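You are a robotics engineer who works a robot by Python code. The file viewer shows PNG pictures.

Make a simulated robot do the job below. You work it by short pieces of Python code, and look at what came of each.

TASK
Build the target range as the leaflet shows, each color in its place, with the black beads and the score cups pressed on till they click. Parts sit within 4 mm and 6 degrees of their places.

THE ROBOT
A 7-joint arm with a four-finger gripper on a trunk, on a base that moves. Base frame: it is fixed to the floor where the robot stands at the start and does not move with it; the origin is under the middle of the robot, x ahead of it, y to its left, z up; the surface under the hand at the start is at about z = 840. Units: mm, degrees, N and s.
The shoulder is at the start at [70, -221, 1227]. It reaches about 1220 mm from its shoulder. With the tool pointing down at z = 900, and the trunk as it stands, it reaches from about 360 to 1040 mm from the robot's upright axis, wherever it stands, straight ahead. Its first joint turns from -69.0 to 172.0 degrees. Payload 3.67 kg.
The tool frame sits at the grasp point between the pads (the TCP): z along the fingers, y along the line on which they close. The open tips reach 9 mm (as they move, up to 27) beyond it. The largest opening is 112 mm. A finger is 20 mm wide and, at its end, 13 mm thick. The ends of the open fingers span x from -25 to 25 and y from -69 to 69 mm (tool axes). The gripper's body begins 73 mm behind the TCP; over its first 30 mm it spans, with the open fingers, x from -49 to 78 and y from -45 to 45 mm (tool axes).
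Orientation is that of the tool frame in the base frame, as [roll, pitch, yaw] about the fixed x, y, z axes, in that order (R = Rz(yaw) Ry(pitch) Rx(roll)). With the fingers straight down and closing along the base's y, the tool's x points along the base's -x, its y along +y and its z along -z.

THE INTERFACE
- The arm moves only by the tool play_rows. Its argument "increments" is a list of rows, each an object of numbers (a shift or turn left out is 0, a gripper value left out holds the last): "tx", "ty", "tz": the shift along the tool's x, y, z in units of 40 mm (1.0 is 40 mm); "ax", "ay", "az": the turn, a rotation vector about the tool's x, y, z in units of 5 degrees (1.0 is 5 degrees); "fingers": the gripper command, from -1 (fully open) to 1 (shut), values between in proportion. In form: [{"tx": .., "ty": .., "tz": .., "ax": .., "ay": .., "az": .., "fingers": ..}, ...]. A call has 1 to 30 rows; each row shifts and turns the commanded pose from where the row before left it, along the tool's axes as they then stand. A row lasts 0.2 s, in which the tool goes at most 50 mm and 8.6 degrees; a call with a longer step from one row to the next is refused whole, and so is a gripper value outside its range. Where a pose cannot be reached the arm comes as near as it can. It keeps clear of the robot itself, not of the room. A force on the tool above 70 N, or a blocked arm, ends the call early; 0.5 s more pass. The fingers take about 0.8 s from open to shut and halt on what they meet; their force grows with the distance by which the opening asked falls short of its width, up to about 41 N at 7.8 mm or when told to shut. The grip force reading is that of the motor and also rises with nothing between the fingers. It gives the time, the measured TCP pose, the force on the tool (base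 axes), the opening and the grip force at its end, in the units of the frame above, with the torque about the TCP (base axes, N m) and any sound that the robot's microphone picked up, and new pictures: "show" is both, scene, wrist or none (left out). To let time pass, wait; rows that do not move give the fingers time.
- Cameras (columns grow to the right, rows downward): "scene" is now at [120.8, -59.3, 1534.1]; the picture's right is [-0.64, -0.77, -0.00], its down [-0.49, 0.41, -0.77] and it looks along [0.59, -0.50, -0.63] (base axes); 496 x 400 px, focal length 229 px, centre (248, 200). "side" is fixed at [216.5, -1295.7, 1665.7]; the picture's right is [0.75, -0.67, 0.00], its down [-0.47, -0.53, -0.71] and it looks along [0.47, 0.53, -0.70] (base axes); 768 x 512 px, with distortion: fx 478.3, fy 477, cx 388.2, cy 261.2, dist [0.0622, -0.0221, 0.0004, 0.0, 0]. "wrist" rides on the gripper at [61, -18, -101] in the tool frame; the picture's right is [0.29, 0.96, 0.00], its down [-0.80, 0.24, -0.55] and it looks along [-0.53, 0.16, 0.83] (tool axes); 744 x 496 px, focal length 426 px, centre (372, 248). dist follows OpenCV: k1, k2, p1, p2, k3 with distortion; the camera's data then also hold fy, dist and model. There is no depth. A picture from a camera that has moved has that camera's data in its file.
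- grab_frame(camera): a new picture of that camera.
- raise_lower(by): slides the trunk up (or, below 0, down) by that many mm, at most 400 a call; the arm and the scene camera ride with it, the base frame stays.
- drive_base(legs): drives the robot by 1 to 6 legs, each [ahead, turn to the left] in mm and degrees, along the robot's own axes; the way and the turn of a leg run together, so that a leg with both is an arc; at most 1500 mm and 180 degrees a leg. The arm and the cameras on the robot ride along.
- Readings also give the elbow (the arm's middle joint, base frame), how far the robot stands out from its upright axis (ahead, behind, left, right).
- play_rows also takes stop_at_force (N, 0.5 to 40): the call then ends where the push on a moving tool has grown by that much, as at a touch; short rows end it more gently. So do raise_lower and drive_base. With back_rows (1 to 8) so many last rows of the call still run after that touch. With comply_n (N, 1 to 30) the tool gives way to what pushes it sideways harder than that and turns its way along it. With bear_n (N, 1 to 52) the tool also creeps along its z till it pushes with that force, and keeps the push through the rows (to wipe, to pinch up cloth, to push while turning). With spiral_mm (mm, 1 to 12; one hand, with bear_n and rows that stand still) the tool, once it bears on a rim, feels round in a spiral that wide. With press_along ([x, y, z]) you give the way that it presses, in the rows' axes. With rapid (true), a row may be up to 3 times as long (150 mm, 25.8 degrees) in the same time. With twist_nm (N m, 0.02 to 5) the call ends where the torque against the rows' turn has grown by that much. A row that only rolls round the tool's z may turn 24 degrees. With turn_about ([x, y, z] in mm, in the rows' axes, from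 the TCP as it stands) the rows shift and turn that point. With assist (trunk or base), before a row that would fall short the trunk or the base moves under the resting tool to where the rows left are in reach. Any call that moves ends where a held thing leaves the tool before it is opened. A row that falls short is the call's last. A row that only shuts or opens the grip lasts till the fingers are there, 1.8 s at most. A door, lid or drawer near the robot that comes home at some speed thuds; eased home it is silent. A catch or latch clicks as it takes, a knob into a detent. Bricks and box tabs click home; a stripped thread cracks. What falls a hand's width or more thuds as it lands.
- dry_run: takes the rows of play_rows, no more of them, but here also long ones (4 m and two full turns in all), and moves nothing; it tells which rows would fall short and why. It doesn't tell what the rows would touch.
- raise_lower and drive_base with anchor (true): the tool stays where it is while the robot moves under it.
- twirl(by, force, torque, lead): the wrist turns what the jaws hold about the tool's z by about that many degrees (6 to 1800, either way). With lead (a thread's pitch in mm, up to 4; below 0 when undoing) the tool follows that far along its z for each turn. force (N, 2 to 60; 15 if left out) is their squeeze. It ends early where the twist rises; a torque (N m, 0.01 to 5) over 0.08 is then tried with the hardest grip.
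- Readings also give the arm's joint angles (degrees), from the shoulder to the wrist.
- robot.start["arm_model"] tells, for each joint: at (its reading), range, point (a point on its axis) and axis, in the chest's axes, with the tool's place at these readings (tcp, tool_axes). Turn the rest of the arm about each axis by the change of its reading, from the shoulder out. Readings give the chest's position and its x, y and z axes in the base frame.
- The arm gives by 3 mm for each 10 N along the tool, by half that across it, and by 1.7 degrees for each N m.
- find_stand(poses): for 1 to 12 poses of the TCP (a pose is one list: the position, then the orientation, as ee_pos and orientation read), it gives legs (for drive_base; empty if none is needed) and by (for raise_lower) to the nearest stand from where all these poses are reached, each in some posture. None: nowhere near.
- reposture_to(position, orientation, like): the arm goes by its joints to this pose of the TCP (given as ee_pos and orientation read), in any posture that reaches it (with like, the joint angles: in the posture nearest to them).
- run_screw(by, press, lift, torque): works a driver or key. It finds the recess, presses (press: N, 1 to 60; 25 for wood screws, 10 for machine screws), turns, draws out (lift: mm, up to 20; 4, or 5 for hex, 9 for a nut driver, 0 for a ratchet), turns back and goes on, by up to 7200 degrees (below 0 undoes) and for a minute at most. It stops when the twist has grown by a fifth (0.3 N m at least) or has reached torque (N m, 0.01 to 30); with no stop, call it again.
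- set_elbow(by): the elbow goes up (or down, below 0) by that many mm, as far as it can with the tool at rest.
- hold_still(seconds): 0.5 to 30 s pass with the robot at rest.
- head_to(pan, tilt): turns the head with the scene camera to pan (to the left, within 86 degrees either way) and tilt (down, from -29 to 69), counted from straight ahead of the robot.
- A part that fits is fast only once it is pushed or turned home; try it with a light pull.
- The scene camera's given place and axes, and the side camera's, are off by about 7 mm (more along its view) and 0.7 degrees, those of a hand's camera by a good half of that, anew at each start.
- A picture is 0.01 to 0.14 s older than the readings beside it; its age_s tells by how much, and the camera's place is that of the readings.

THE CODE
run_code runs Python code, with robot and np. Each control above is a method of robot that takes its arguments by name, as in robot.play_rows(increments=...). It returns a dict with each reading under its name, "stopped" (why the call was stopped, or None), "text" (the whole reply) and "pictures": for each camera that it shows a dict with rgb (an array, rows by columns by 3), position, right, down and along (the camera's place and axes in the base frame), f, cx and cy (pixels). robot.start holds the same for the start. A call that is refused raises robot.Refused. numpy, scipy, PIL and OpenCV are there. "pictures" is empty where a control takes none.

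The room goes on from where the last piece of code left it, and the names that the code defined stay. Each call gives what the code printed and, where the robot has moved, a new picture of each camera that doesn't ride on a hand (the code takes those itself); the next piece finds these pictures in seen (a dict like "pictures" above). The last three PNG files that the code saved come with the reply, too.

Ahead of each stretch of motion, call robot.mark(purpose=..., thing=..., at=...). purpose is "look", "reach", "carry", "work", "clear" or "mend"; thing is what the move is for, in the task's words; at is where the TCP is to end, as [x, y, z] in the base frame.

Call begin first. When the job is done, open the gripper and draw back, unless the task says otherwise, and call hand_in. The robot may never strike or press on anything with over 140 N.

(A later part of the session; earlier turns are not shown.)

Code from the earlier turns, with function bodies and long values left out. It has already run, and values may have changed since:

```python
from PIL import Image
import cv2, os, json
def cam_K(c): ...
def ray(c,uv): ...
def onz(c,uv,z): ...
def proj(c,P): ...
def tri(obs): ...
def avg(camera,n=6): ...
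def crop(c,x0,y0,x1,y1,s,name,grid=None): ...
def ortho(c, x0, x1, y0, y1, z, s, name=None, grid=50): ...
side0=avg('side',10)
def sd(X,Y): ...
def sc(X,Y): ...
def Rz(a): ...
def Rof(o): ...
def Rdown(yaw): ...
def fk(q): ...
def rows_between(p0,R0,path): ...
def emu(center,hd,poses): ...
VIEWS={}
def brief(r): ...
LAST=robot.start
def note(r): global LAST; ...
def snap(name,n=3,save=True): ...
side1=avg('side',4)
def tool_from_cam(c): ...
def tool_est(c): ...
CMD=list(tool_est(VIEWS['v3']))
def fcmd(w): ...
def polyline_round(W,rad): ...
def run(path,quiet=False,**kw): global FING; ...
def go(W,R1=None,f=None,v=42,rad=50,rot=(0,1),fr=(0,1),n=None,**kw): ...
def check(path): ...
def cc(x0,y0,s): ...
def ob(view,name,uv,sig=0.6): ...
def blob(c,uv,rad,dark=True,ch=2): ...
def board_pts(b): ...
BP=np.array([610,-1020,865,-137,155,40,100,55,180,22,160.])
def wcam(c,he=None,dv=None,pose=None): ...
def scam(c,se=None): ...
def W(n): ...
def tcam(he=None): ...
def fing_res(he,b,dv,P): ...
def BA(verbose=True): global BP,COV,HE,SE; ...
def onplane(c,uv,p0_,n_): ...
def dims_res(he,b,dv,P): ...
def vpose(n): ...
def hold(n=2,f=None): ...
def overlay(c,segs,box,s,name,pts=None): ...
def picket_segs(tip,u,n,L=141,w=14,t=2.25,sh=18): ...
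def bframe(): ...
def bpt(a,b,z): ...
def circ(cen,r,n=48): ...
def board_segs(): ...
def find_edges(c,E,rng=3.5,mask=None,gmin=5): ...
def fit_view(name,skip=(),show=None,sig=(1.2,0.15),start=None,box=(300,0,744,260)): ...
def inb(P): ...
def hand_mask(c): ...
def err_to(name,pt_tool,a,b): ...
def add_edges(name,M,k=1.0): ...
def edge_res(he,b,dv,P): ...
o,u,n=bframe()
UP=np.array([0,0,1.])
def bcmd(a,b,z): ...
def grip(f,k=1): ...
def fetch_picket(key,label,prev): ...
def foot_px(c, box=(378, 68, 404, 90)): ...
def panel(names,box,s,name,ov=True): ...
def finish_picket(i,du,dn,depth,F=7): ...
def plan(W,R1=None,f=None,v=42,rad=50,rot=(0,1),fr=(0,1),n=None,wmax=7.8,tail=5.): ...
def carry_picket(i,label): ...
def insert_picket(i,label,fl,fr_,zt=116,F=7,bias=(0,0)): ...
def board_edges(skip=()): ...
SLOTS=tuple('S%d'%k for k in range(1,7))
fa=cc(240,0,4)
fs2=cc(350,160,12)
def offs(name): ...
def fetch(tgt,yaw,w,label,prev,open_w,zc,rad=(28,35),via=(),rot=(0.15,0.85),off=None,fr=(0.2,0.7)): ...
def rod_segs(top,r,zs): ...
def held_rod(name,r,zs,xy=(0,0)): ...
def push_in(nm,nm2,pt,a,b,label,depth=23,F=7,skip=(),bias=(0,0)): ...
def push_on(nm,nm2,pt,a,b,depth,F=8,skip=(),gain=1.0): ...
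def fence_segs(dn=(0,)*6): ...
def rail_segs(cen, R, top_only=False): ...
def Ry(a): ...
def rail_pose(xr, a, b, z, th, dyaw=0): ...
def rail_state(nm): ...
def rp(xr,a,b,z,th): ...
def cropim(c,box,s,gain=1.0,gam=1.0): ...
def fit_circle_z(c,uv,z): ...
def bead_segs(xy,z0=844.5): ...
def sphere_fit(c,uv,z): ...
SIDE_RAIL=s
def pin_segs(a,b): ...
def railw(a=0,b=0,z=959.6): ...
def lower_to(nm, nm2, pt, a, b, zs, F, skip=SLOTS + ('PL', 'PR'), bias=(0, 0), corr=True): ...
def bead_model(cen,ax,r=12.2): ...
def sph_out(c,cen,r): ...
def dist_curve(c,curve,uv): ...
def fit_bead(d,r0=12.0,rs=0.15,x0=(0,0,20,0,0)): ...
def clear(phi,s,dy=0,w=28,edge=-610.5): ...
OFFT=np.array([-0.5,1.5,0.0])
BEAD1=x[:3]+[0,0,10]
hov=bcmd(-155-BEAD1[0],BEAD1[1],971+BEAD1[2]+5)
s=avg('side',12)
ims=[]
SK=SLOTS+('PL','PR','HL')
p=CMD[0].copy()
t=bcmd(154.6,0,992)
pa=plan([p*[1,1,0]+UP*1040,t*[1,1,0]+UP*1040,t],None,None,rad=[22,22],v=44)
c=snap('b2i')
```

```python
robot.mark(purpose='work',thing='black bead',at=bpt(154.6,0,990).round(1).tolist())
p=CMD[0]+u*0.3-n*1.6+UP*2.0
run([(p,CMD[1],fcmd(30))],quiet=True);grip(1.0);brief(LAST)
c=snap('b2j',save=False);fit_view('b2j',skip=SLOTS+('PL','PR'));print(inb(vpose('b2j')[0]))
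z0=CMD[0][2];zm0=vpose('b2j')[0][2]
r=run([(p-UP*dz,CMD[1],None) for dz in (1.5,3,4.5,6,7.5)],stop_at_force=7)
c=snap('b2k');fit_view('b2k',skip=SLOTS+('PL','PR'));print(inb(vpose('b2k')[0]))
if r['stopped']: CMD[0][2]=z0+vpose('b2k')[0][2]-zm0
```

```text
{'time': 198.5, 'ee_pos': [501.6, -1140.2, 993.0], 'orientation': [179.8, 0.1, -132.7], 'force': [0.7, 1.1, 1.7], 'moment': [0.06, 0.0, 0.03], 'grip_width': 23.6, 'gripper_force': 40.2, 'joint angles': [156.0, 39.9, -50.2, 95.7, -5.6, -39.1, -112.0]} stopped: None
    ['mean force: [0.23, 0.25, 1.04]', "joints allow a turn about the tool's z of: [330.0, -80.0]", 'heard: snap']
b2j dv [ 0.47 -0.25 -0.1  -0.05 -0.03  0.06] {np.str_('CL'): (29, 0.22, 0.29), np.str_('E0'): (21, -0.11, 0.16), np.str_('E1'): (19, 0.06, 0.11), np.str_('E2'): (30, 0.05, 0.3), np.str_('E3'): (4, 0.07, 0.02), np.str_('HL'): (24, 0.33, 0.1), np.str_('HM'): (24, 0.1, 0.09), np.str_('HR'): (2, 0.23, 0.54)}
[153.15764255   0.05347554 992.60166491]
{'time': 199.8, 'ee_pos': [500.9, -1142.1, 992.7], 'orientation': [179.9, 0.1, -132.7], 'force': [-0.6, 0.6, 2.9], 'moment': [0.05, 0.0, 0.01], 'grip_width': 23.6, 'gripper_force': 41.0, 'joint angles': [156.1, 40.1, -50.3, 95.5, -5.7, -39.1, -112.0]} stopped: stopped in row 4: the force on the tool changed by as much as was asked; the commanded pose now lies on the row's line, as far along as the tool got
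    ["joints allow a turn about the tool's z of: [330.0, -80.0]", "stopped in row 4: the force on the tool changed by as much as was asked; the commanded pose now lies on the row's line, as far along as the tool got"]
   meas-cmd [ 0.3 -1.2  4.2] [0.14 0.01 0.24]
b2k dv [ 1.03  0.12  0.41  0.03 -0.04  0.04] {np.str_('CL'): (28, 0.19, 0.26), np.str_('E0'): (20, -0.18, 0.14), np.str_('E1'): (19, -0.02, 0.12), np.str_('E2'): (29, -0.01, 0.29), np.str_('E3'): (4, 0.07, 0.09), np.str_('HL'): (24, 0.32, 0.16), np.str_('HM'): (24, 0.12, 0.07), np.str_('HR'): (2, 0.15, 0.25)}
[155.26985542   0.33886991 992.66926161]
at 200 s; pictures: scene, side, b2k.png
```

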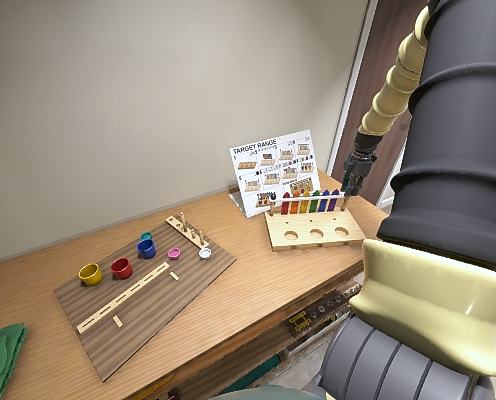

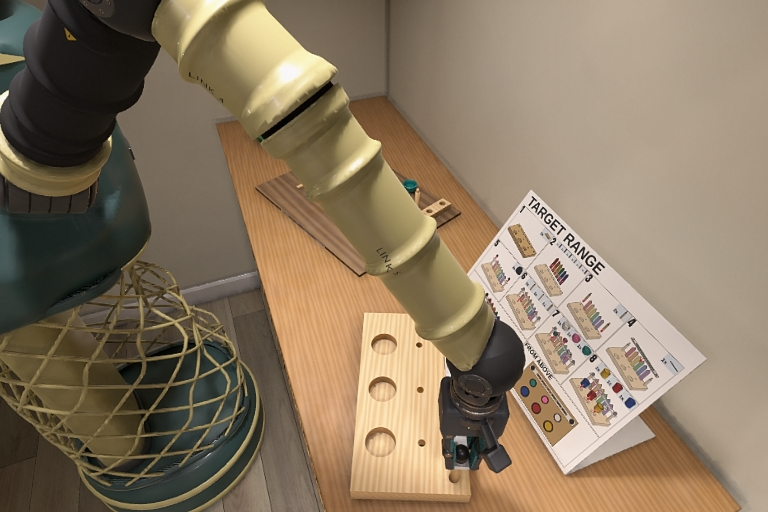

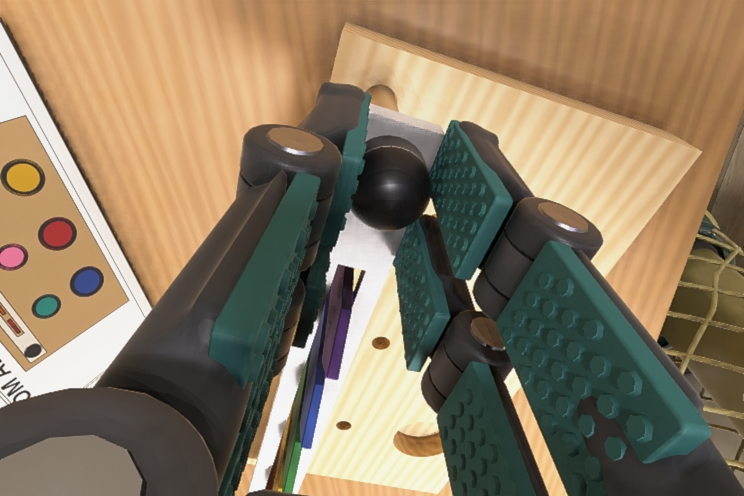

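```python
robot.mark(purpose='clear',thing='black bead',at=bpt(155,0,1040).round(1).tolist())
grip(fcmd(36));brief(LAST)
def tool_ortho(c,pose,plane,val,rng=(-100,110,-200,40),s=4):
    p,R=pose;a=np.arange(rng[0],rng[1],1/s);z=np.arange(rng[2],rng[3],1/s);A,Z=np.meshgrid(a,z)
    P=np.c_[A.ravel(),np.full(A.size,val),Z.ravel()] if plane=='xz' else np.c_[np.full(A.size,val),A.ravel(),Z.ravel()]
    K,d,Rm,pc=cam_K(c);Q=(P@R.T+p-pc)@Rm.T;x=Q[:,0]/Q[:,2];y=Q[:,1]/Q[:,2];r2=x*x+y*y;k=1+d[0]*r2+d[1]*r2**2
    U=((x*k+2*d[2]*x*y)*K[0,0]+K[0,2]).reshape(A.shape).astype(np.float32);V=((y*k+d[2]*(r2+2*y*y))*K[1,1]+K[1,2]).reshape(A.shape).astype(np.float32)
    im=cv2.remap((255*(c['rgb']/255.)**.6).astype(np.uint8),U,V,cv2.INTER_CUBIC)
    for v in range(rng[0],rng[1],20):
        cv2.putText(im,str(v),(int((v-rng[0])*s)-10,12),0,.4,(0,255,255),1)
        for w in range(rng[2],rng[3],20): cv2.drawMarker(im,(int((v-rng[0])*s),int((w-rng[2])*s)),(0,255,255),0,5,1)
    for w in range(rng[2],rng[3],20): cv2.putText(im,str(w),(2,int((w-rng[2])*s)+4),0,.4,(0,255,255),1)
    return im
p_,R_=vpose('v2');print(R_.T@(scam(side1)['position']-p_))
snow=avg('side',8);p2,R2=vpose('b2k');print(R2.T@(scam(snow)['position']-p2))
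Image.fromarray(np.hstack([tool_ortho(scam(side1),vpose('v2'),'xz',0),tool_ortho(scam(snow),vpose('b2k'),'yz',25)])).save('a.png')
```

```text
{'time': 200.6, 'ee_pos': [501.8, -1142.3, 992.1], 'orientation': [179.8, 0.1, -132.7], 'force': [-0.9, 0.0, -0.3], 'moment': [0.02, 0.02, -0.02], 'grip_width': 35.8, 'gripper_force': 0.1, 'joint angles': [156.1, 40.0, -50.4, 95.7, -5.7, -39.0, -112.0]} stopped: None
    ['mean force: [-0.07, 0.04, 0.54]', "joints allow a turn about the tool's z of: [330.0, -80.0]"]
[-115.30623612 -463.6666311  -534.48415599]
[ 308.98055659  105.04680605 -674.28227551]
at 202 s; pictures: scene, side, a.png
```

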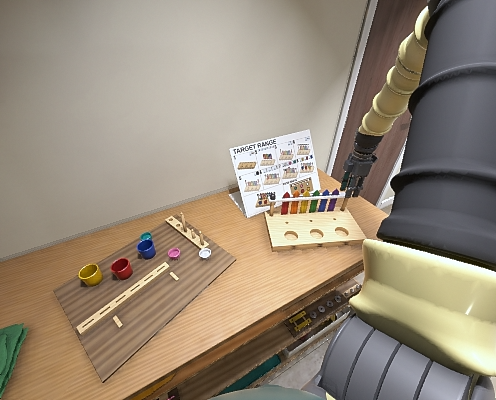

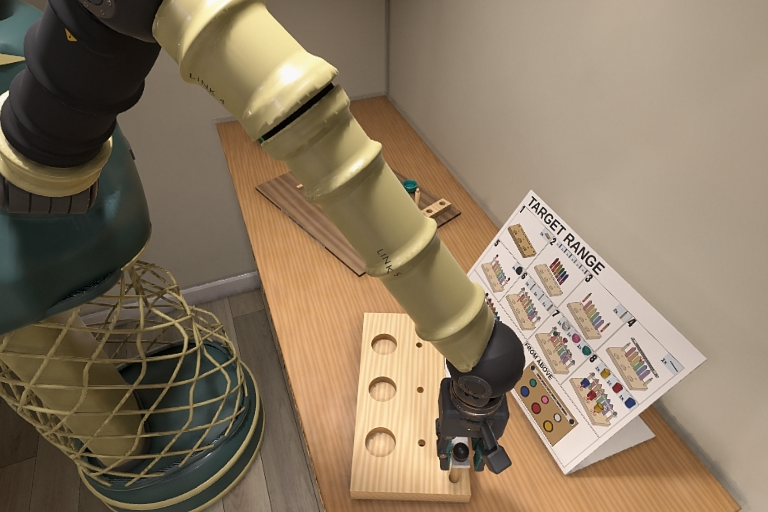

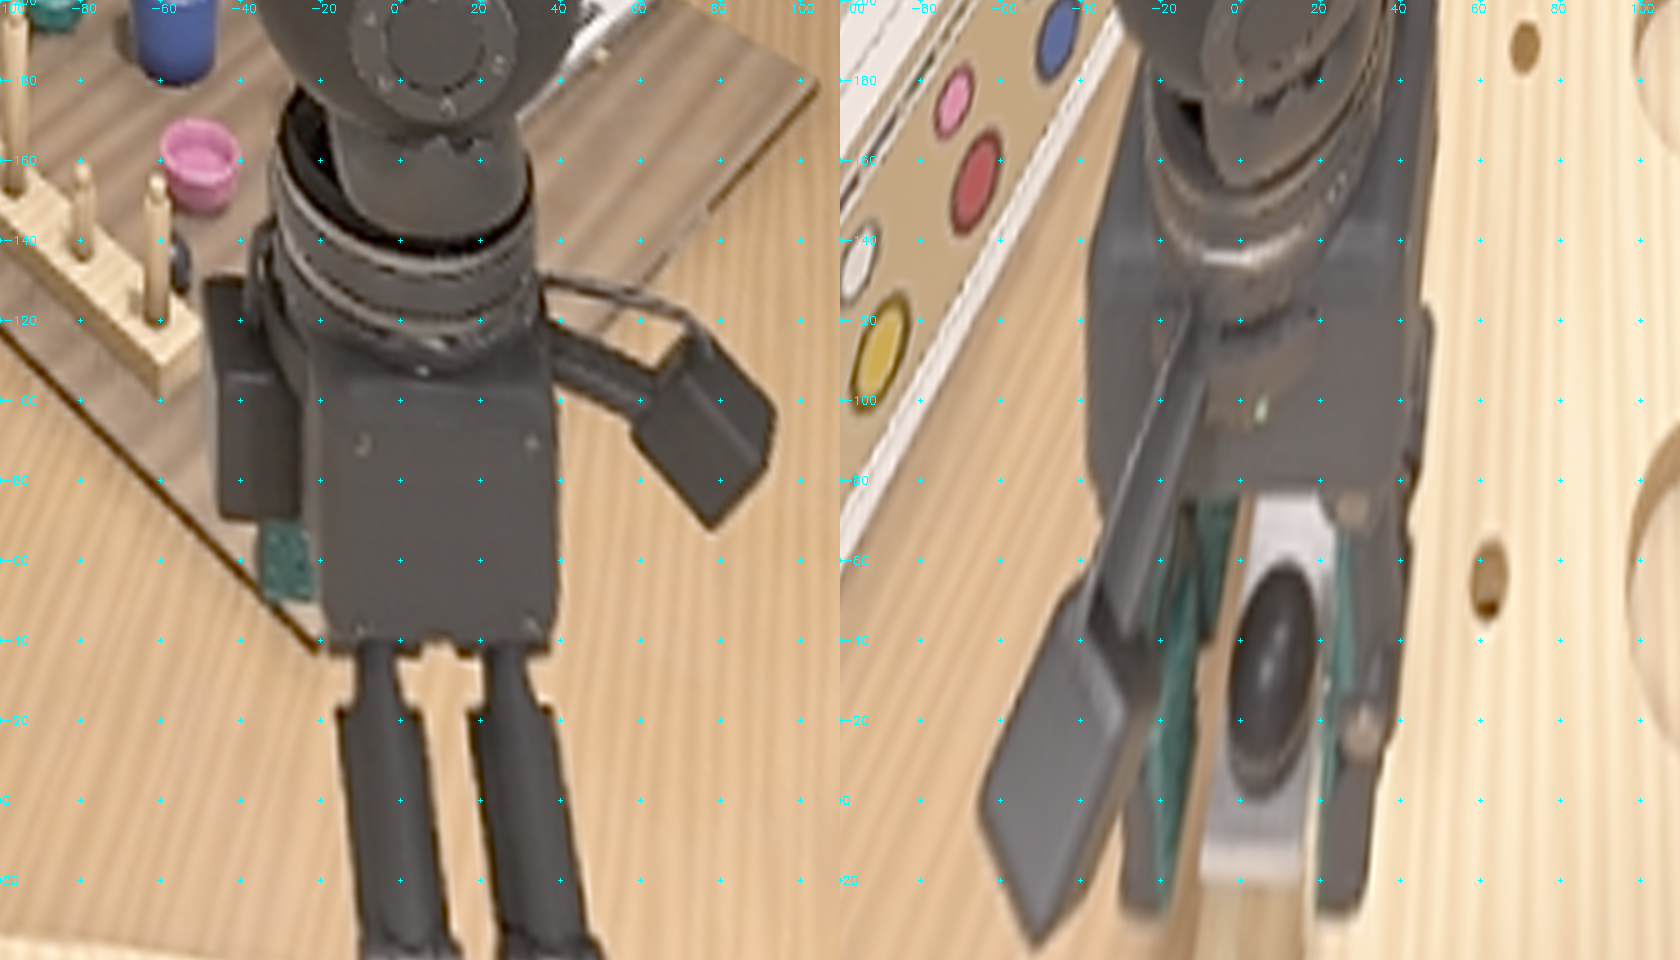

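```python
X,e=tri([(W('b1a'),(722,137)),(scam(side0),fs2(451,661))]);print('medium',X.round(1),e)
X,e=tri([(W('b1b'),(411,58)),(W('v3'),fa(192,282)),(scam(side0),fs2(631,657))]);print('short',X.round(1),e)
def goto(tgt,yaw,w,label,zc,rad=(28,35),via=(),rot=(0.15,0.85),fr=(0.2,0.7),purpose='reach',v=46,dry=False):
    t=np.array(tgt,float)-OFFT
    p=CMD[0].copy()
    Wp=[p*[1,1,0]+UP*zc[0]]+[np.array(q,float) for q in via]+[t*[1,1,0]+UP*zc[1],t]
    pa=plan(Wp,Rdown(yaw),fcmd(w) if w is not None else None,rad=[rad[0]]+[70]*len(via)+[rad[1]],rot=rot,fr=fr,v=v)
    ck=check(pa);print(len(pa),ck)
    assert 'every row' in ck
    if dry: return pa
    robot.mark(purpose=purpose,thing=label,at=np.round(tgt,1).tolist())
    return run(pa)
OFFT=np.array([-1.0,1.0,-2.5])
goto([864.0,-625.8,912.5],180,30,'short stem',(1048,1015),rad=(25,35))
c=snap('s1a');print(offs('s1a'))
overlay(W('s1a'),rod_segs([864.0,-625.8],(3.8,6,6),(907,899,864))+rod_segs([913.9,-625.3],(3.8,6,6),(962.6,954.6,864)),(280,60,500,400),4,'a.png')
```

```text
medium [ 814.2 -626.3  932.8] [array([0.1, 5.1]), array([0.2, 0.2])]
short [ 864.  -625.7  907.4] [array([-2.5,  3.3]), array([-0.7, -0.1]), array([-0.1,  0.1])]
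22 every row is in reach
{'time': 206.4, 'ee_pos': [863.1, -626.5, 911.3], 'orientation': [180.0, 0.1, -179.9], 'force': [0.4, 0.1, -1.0], 'moment': [0.0, 0.01, 0.0], 'grip_width': 30.8, 'gripper_force': 0.1, 'joint angles': [130.5, -8.9, -15.5, 107.9, 37.3, -29.7, -45.7]} stopped: None
    ["joints allow a turn about the tool's z of: [60.0, -210.0]"]
   meas-cmd [-1.9  0.3 -3.7] [ 0.  -0.1  0.1]
[-1.62506589  0.9696587  -3.9403564 ]
at 206 s; pictures: scene, side, s1a.png, a.png
```

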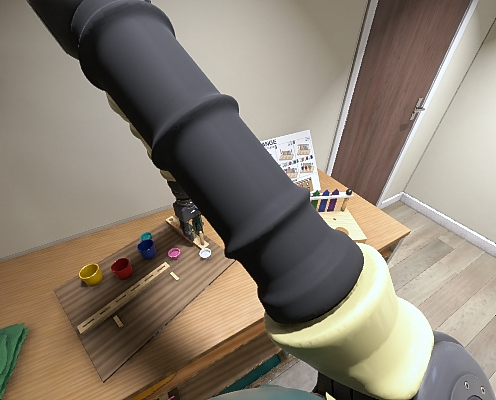

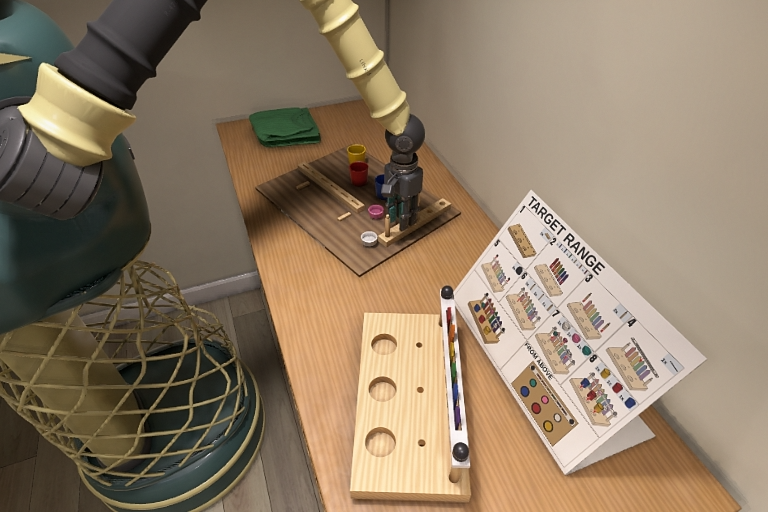

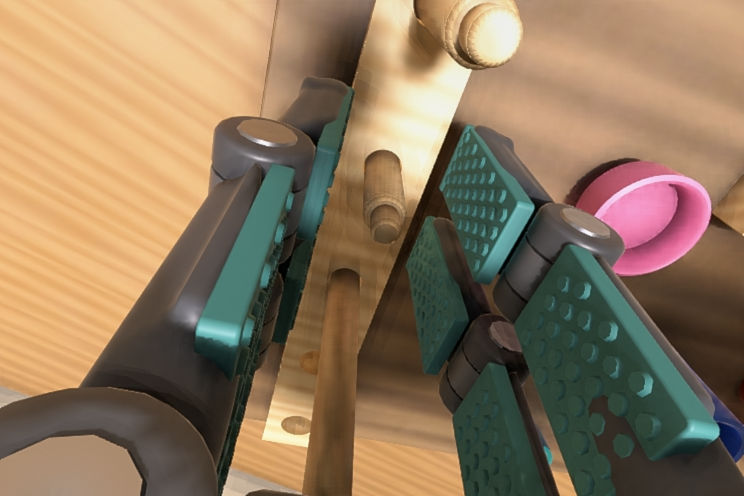

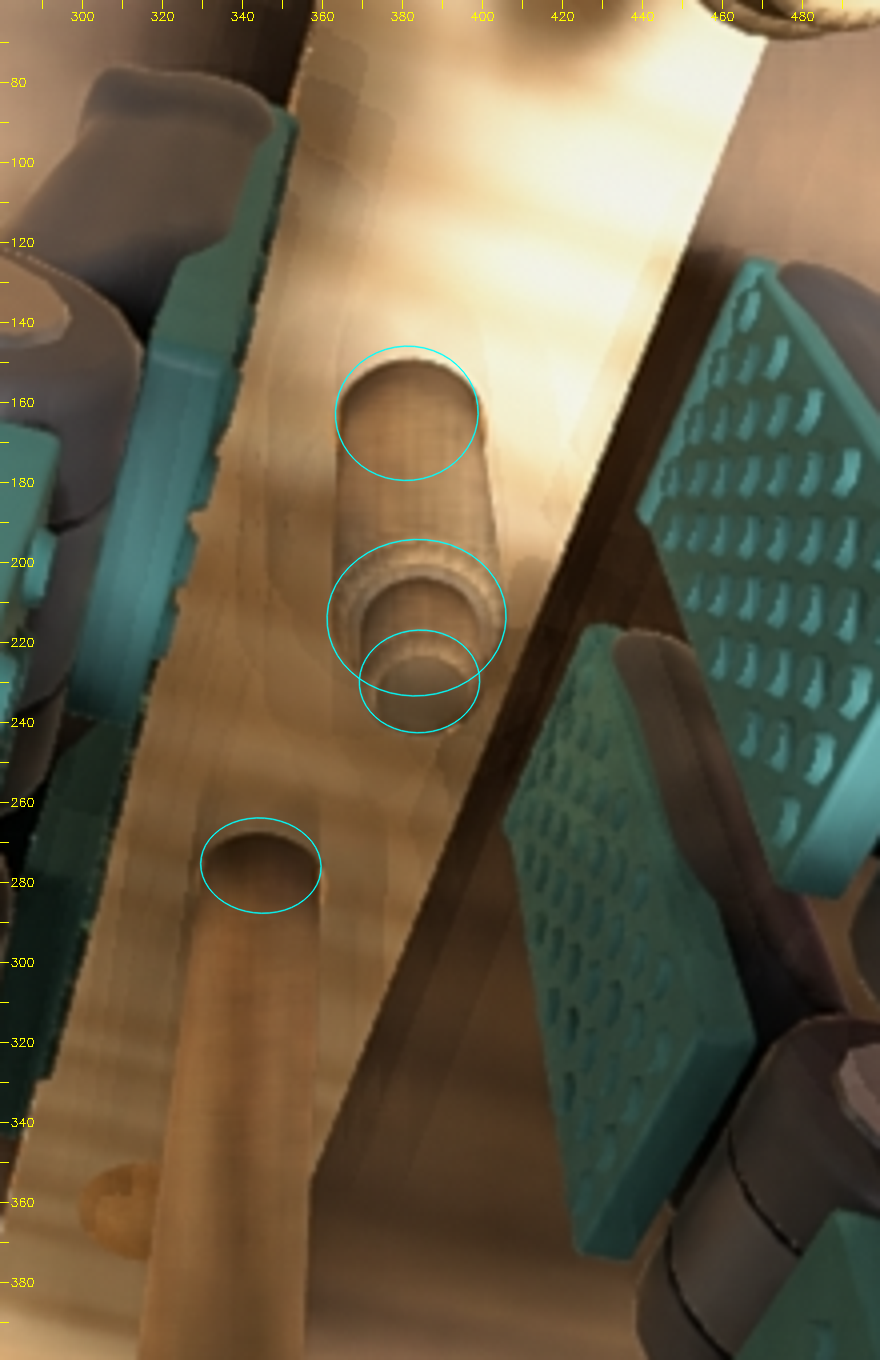

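```python
run([(CMD[0]+[1.3,0,0.8],CMD[1],fcmd(20))],quiet=True);grip(1.0);brief(LAST);c=snap('s1g');print(vpose('s1g')[0])
overlay(W('s1g'),held_rod('s1g',(5.7,5.7,3.8),(48,13,5)),(330,100,450,280),6,'a.png')
```

```text
{'time': 208.3, 'ee_pos': [864.5, -626.4, 910.3], 'orientation': [179.9, 0.0, -179.9], 'force': [0.3, 1.0, 2.4], 'moment': [0.03, 0.0, -0.01], 'grip_width': 3.3, 'gripper_force': 38.2, 'joint angles': [130.5, -8.9, -15.6, 107.6, 37.2, -29.9, -45.6]} stopped: None
    ['mean force: [-0.02, 0.32, 0.21]', "joints allow a turn about the tool's z of: [60.0, -210.0]"]
[ 864.38436194 -626.69812598  910.44986531]
at 208 s; pictures: scene, side, s1g.png, a.png
```

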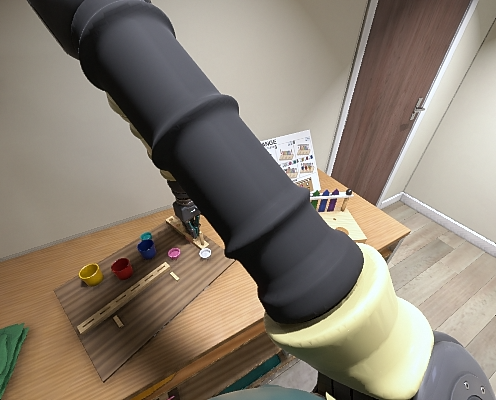

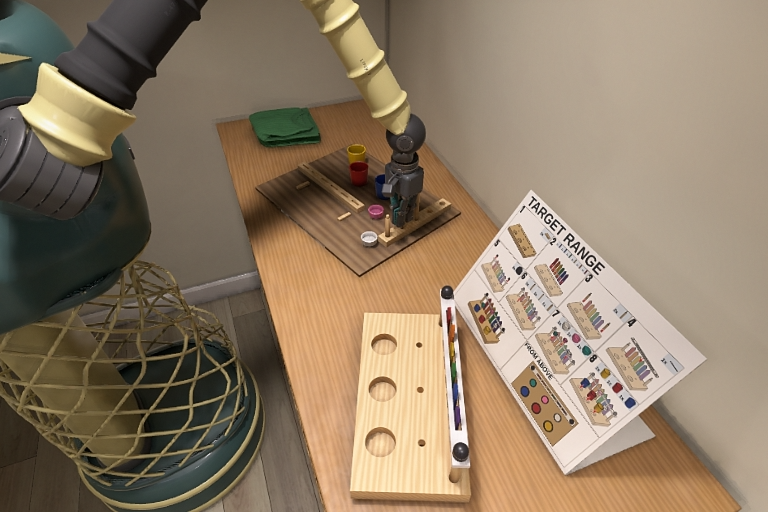

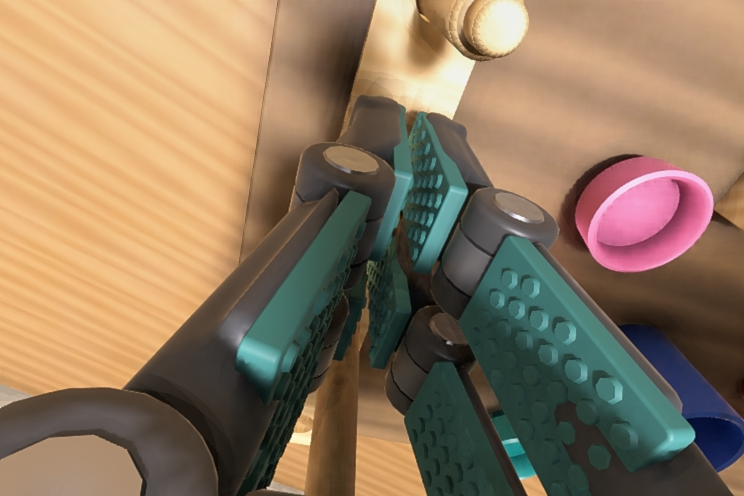

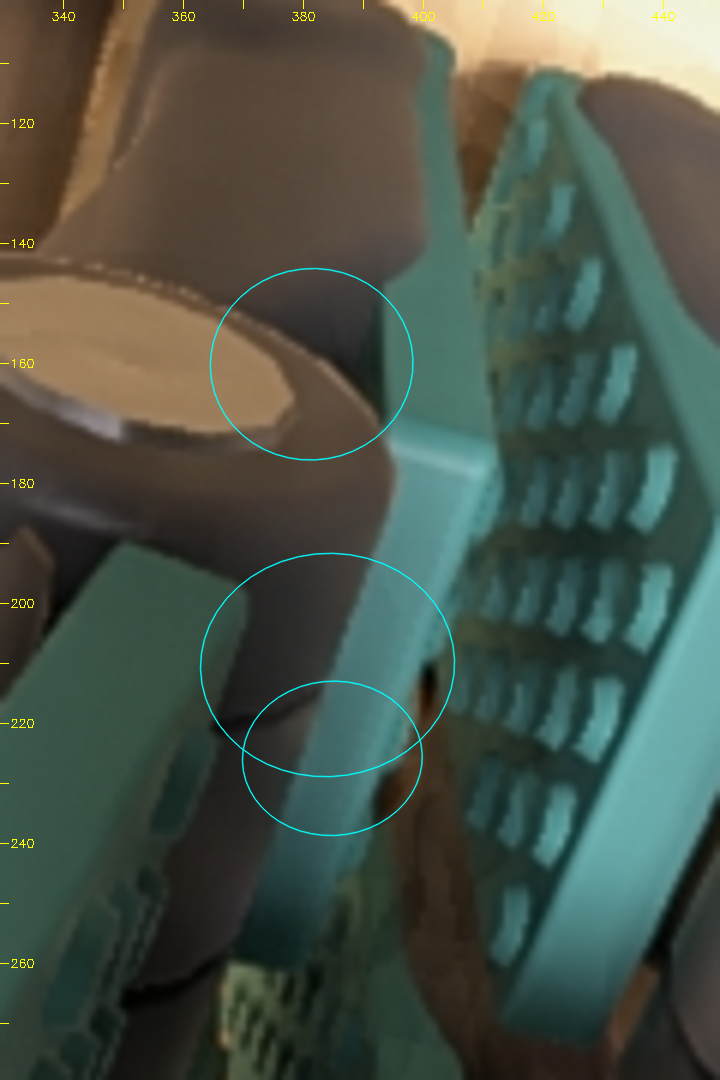

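```python
sA=avg('side',8)
robot.mark(purpose='carry',thing='short stem',at=bpt(-100,-50,915).round(1).tolist())
run([(CMD[0]+UP*5,CMD[1],None),(CMD[0]+UP*11,CMD[1],None)])
sB=avg('side',8);c=snap('s1h')
Image.fromarray(np.hstack([cropim(sA,(380,195,430,245),14,1.1,.7),cropim(sB,(380,195,430,245),14,1.1,.7)])).save('a.png')
Image.fromarray(np.hstack([cropim(VIEWS['s1g'],(370,170,430,290),8,1.2,.5),cropim(c,(370,170,430,290),8,1.2,.5)])).save('b.png')
```

```text
{'time': 209.1, 'ee_pos': [863.9, -627.2, 922.8], 'orientation': [180.0, 0.1, -179.9], 'force': [-0.6, 1.0, -0.1], 'moment': [0.02, 0.02, -0.03], 'grip_width': 3.3, 'gripper_force': 38.2, 'joint angles': [131.6, -9.2, -15.8, 107.9, 36.7, -30.8, -45.2]} stopped: None
    ["joints allow a turn about the tool's z of: [60.0, -210.0]"]
   meas-cmd [-2.4 -0.4 -4. ] [ 0.  -0.1  0.1]
at 209 s; pictures: scene, side, s1h.png, a.png, b.png
```

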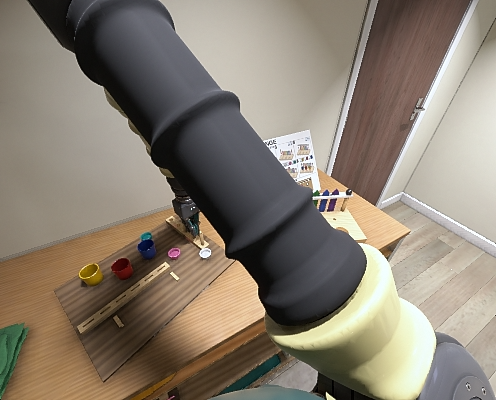

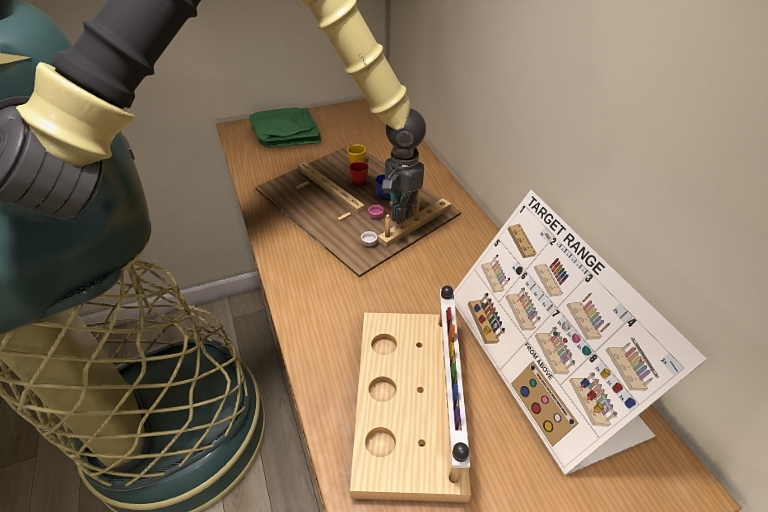

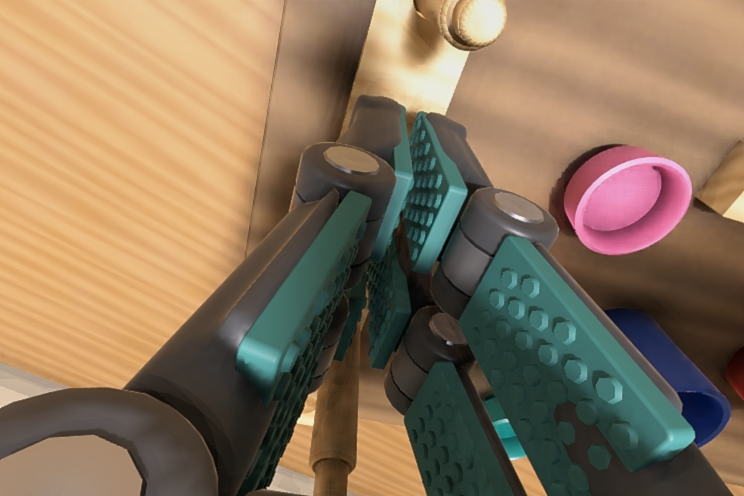

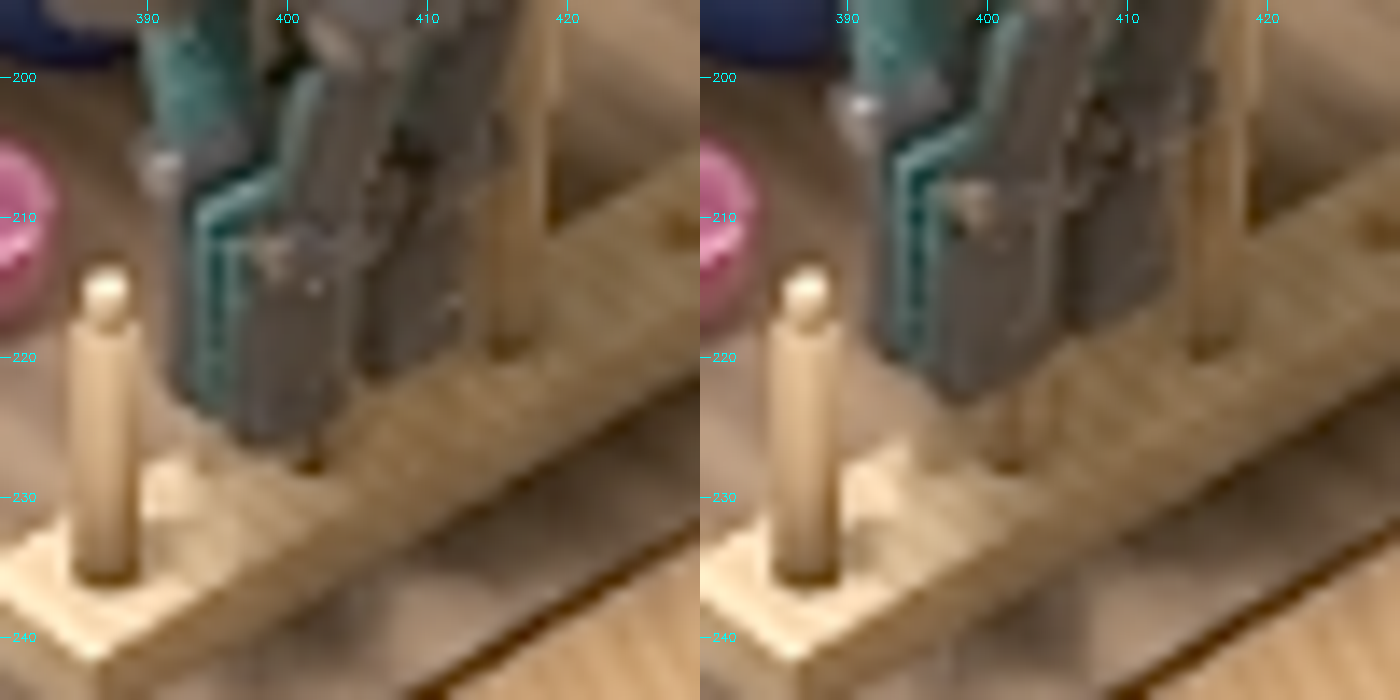

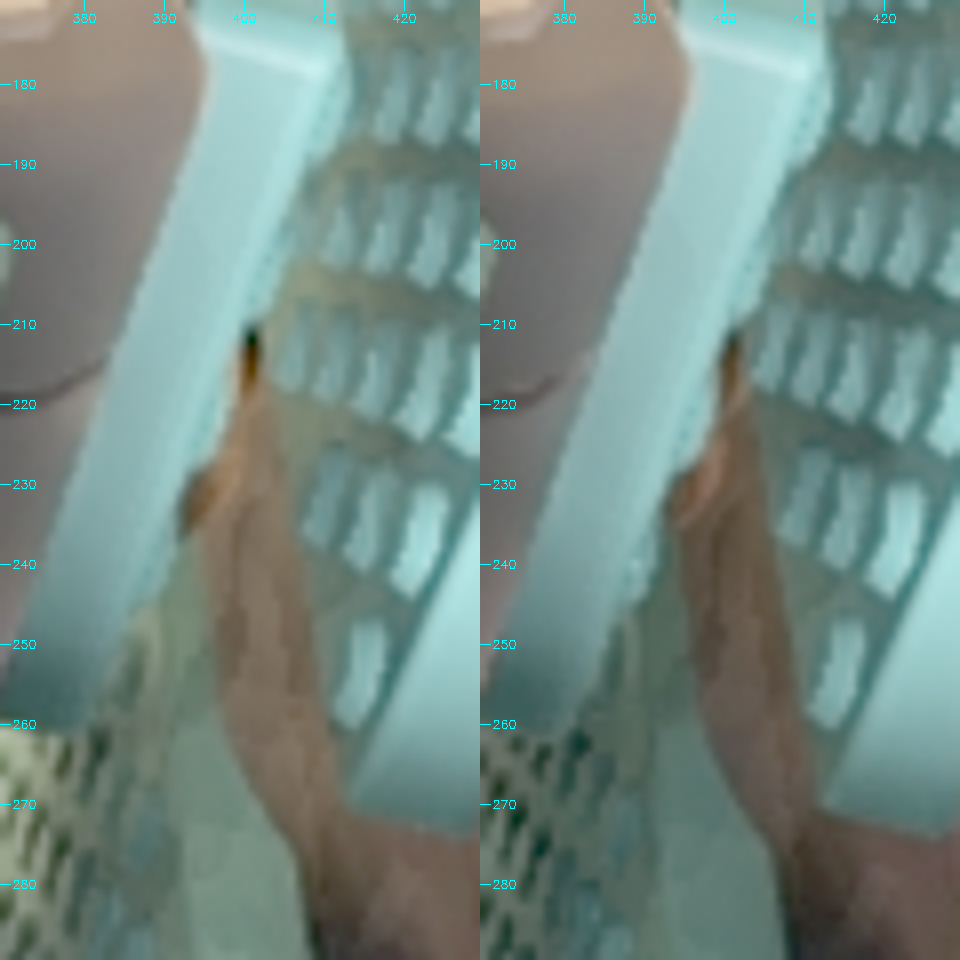

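```python
YB=BP[3]+270
OFFB=np.array([0.3,-1.0]);OFFZ=-3.5
def carry_stem(nm,a,zt,label,via,zl=1008):
    p=CMD[0].copy();hov=bcmd(a,-50,BP[2]+zt+6)
    Wp=[p*[1,1,0]+UP*zl]+via+[hov+UP*38,hov]
    pa=plan(Wp,Rdown(YB),None,rad=[30]+[70]*len(via)+[20],rot=(0.15,0.7),v=44)
    Q=np.array([q[0] for q in pa]);ck=check(pa);print(len(pa),ck,inb(Q).round(0)[-10:].tolist());assert 'every row' in ck
    robot.mark(purpose='carry',thing=label,at=bpt(a,-50,BP[2]+zt-20).round(1).tolist())
    run(pa);c=snap(nm);fit_view(nm,skip=SLOTS+('PL','PR','HL','HM','HR','E3'))
    overlay(W(nm),board_segs()+held_rod(nm,(5.7,),(zt,)),(0,0,744,496),2,'a.png')
    print('tool in board',inb(vpose(nm)[0]).round(2),'cmd',inb(CMD[0]).round(2),err_to(nm,np.array([0,0,zt]),a,-50))
carry_stem('s1b',-100,62.6,'short stem',[bcmd(-190,-78,998)])
```

```text
16 every row is in reach [[-312.0, -80.0, 1004.0], [-270.0, -79.0, 1003.0], [-229.0, -77.0, 1002.0], [-188.0, -73.0, 999.0], [-148.0, -64.0, 993.0], [-114.0, -53.0, 985.0], [-101.0, -49.0, 968.0], [-100.0, -49.0, 953.0], [-100.0, -49.0, 946.0], [-100.0, -49.0, 945.0]]
{'time': 213.1, 'ee_pos': [638.7, -922.5, 940.0], 'orientation': [-180.0, 0.1, 137.3], 'force': [0.0, -1.0, 0.6], 'moment': [0.01, -0.03, 0.0], 'grip_width': 3.3, 'gripper_force': 38.4, 'joint angles': [135.6, 13.5, -40.4, 113.7, 41.0, -29.8, -41.1]} stopped: None
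    ["joints allow a turn about the tool's z of: [230.0, -220.0]"]
   meas-cmd [-1.  -1.4 -4.9] [-0.07 -0.07  0.24]
s1b dv [ 0.53  0.87  0.19  0.   -0.02  0.02] {np.str_('CL'): (8, 0.01, 0.17), np.str_('E0'): (14, -0.0, 0.09)}
tool in board [-99.71 -49.35 940.29] cmd [-100.3   -49.    944.89] (array([-0.28208173, -0.82156271]), np.float64(4.9004766596934815))
at 213 s; pictures: scene, side, s1b.png, a.png
```

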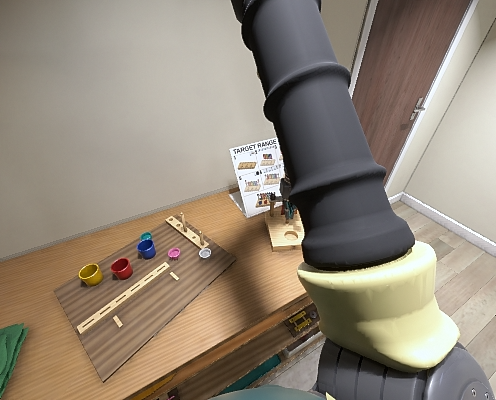

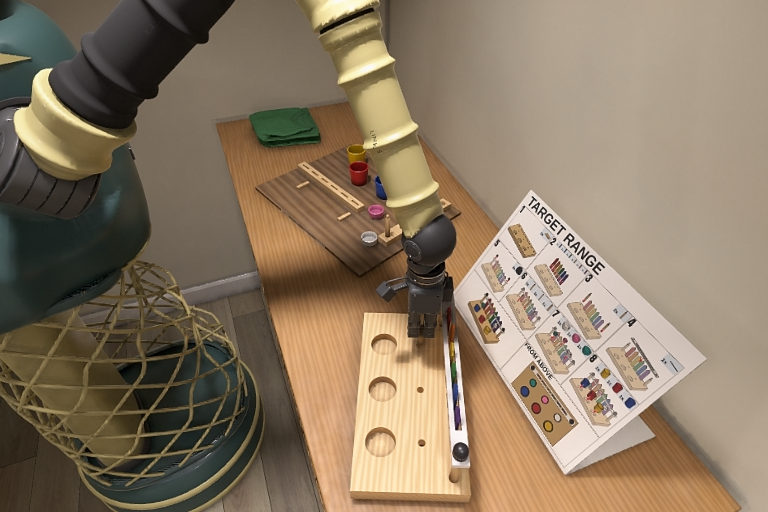

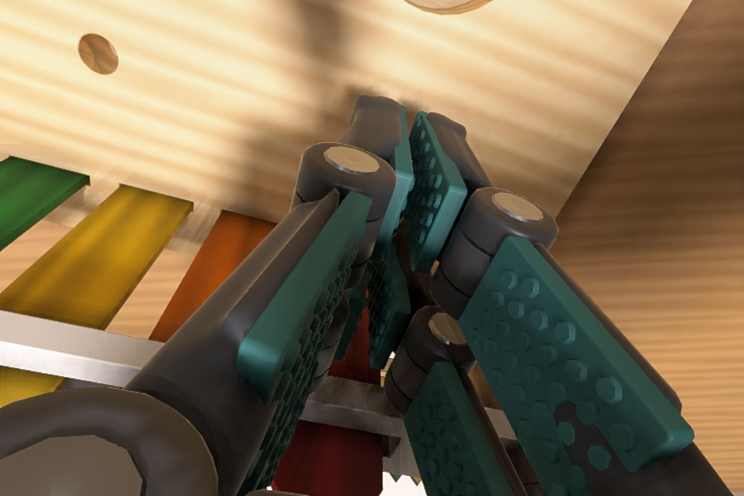

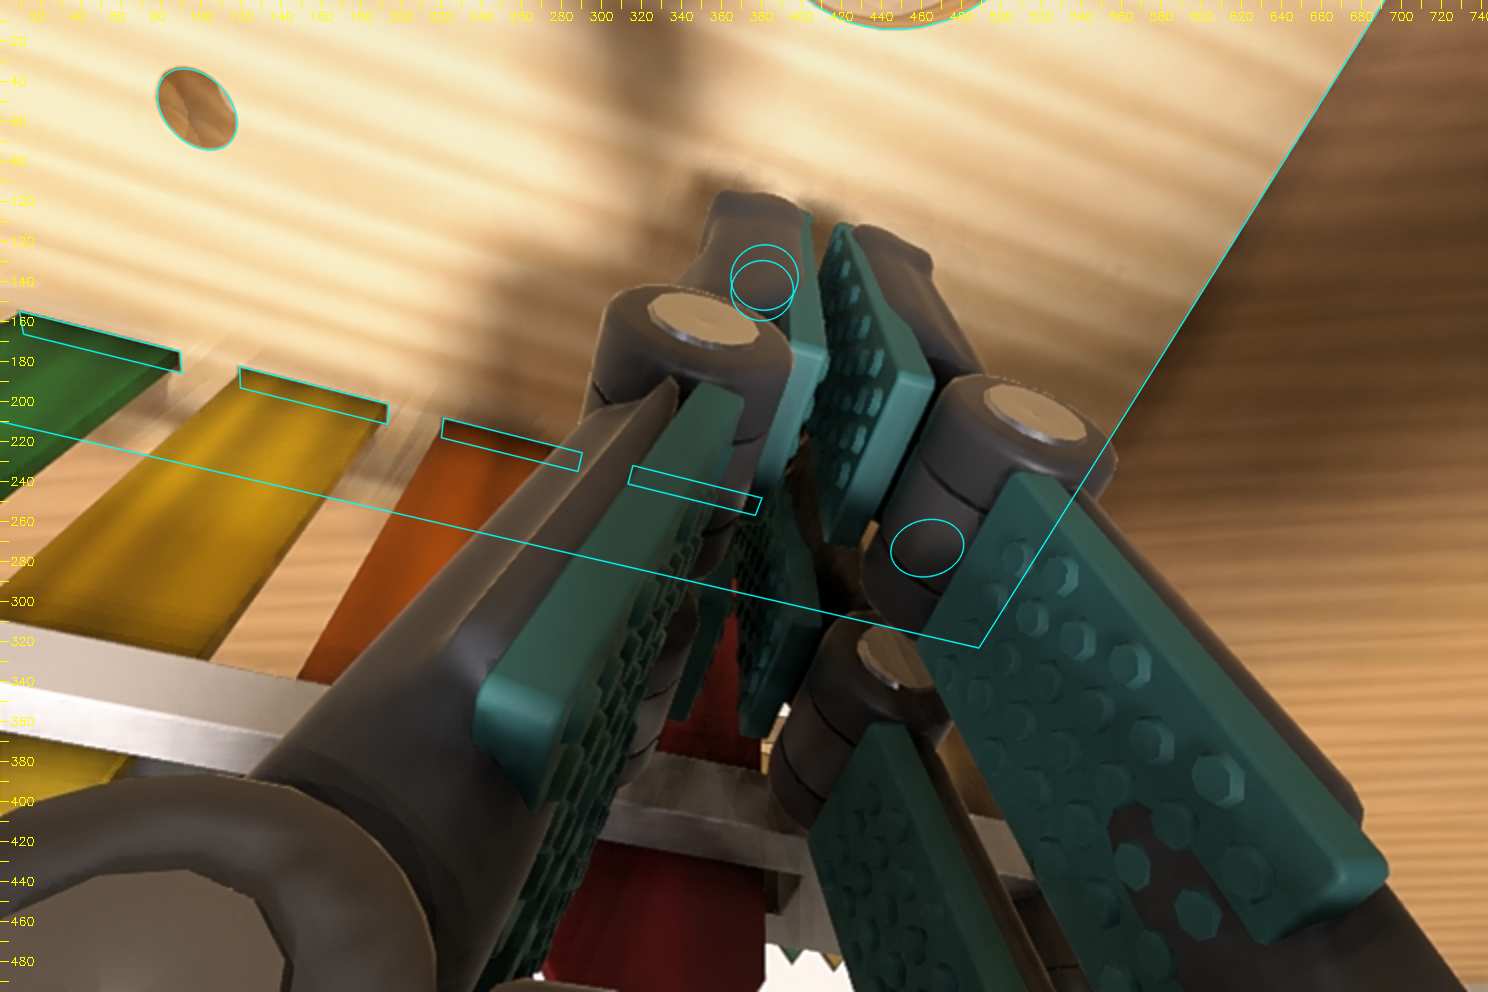

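```python
SKS=SLOTS+('PL','PR','E3')
fit_view('s1b',skip=SKS+('HL',));print(err_to('s1b',np.array([0,0,62.6]),-100,-50))
s=avg('side',10);overlay(scam(s),held_rod('s1b',(5.7,5.7),(62.6,35))+[circ(bpt(-100,-50,BP[2]),6.3)],(404,325,434,355),24,'b.png')
```

```text
s1b dv [ 0.61  0.85  0.16  0.04 -0.    0.1 ] {np.str_('CL'): (8, -0.05, 0.19), np.str_('E0'): (14, -0.01, 0.09), np.str_('HM'): (24, -0.14, 0.13)}
(array([-0.23035994, -0.85444958]), np.float64(4.869594730284234))
at 213 s; pictures: b.png
```

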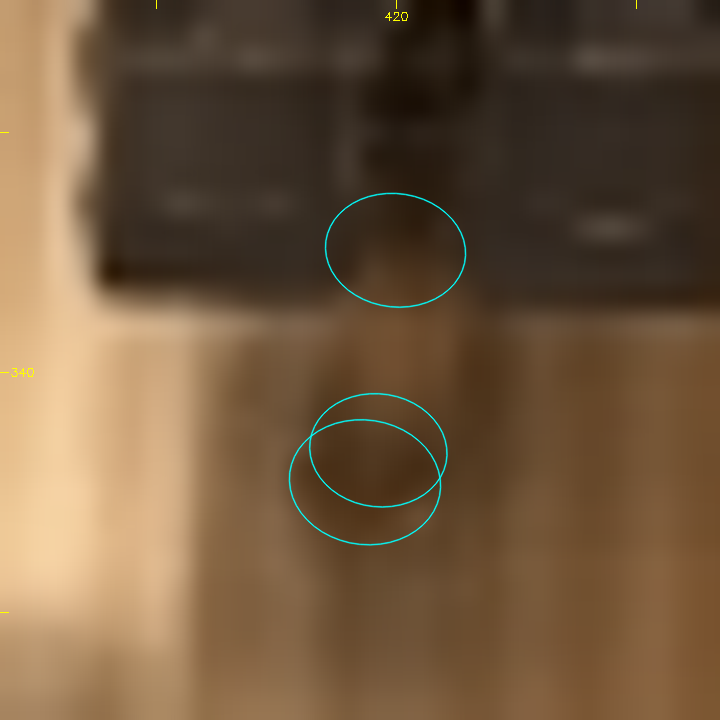

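```python
d=push_in('s1b','s1c',(0,0,62.6),-100,-50,'short stem',depth=20,F=6,skip=SKS+('HL',))
```

```text
err [-0.23 -0.85] h 4.9
{'time': 214.4, 'ee_pos': [639.3, -921.4, 936.9], 'orientation': [-179.9, 0.1, 137.2], 'force': [0.6, -0.8, 1.0], 'moment': [-0.02, 0.02, 0.02], 'grip_width': 3.3, 'gripper_force': 38.5, 'joint angles': [135.4, 13.9, -40.1, 113.7, 41.0, -29.3, -41.1]} stopped: stopped in row 4: the force on the tool changed by as much as was asked; the commanded pose now lies on the row's line, as far along as the tool got
    ["joints allow a turn about the tool's z of: [230.0, -220.0]", "stopped in row 4: the force on the tool changed by as much as was asked; the commanded pose now lies on the row's line, as far along as the tool got"]
   meas-cmd [ 0.1 -1.1 20.4] [-0.14 -0.01  0.14]
s1c dv [-0.34  0.7  -0.18  0.04 -0.02  0.06] {np.str_('CL'): (8, -0.02, 0.13), np.str_('E0'): (14, 0.03, 0.08), np.str_('HM'): (23, -0.18, 0.17)}
tool in board [-100.28  -50.2   936.05] cmd [-100.53  -49.85  940.68] depth -0.7
at 215 s; pictures: scene, side, s1c.png
```

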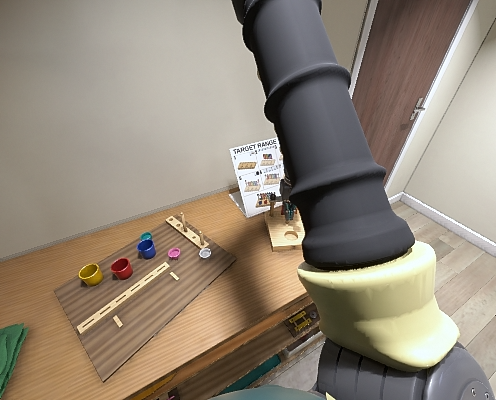

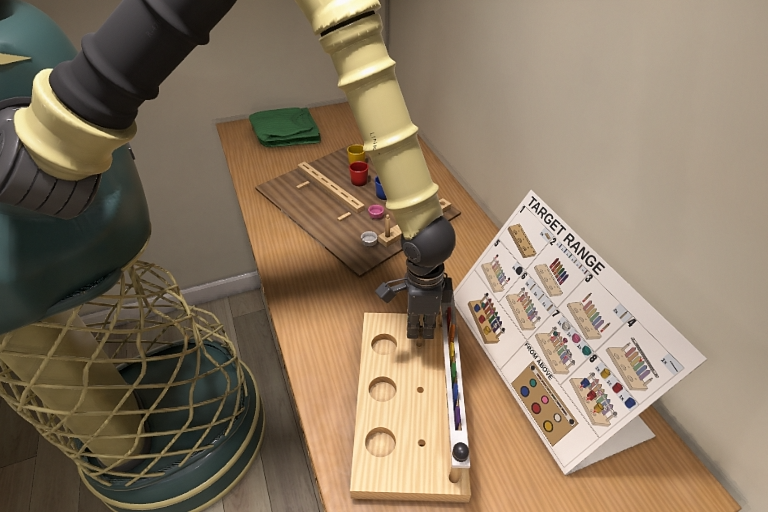

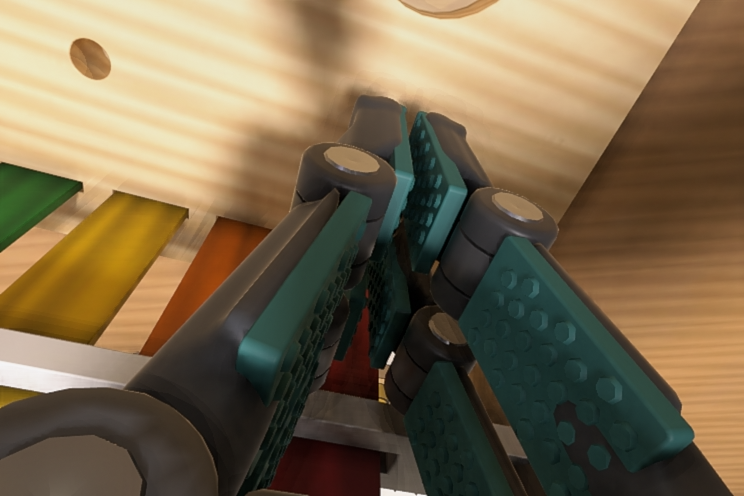

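```python
s2=avg('side',24)
def enh(c,box,k):
    x0,y0,x1,y1=box;im=c['rgb'].astype(float);sub=im[y0:y1,x0:x1];lo,hi=np.percentile(sub[12:],[1,85])
    d=dict(c);d['rgb']=(np.clip((im-lo)/(hi-lo),0,1)**.8*255).astype(np.uint8);return d
box=(406,326,432,354);ims=[]
for cc_,nm in ((s,'s1b'),(s2,'s1c')):
    e_=enh(cc_,box,1)
    overlay(scam(e_),held_rod(nm,(5.7,5.7),(62.6,35))+[circ(bpt(-100,-50,BP[2]),6.3)],box,24,'_t.png');a=np.array(Image.open('_t.png'))
    crop(e_,*box,24,'_t.png');ims.append(np.hstack([a,np.array(Image.open('_t.png'))]))
os.remove('_t.png');Image.fromarray(np.vstack(ims)).save('a.png')
Image.fromarray(np.hstack([cropim(VIEWS[k],(380,195,415,250),14,1.6,.45) for k in ('s1h','s1b','s1c')])).save('b.png')
```

```text
at 215 s; pictures: a.png, b.png
```

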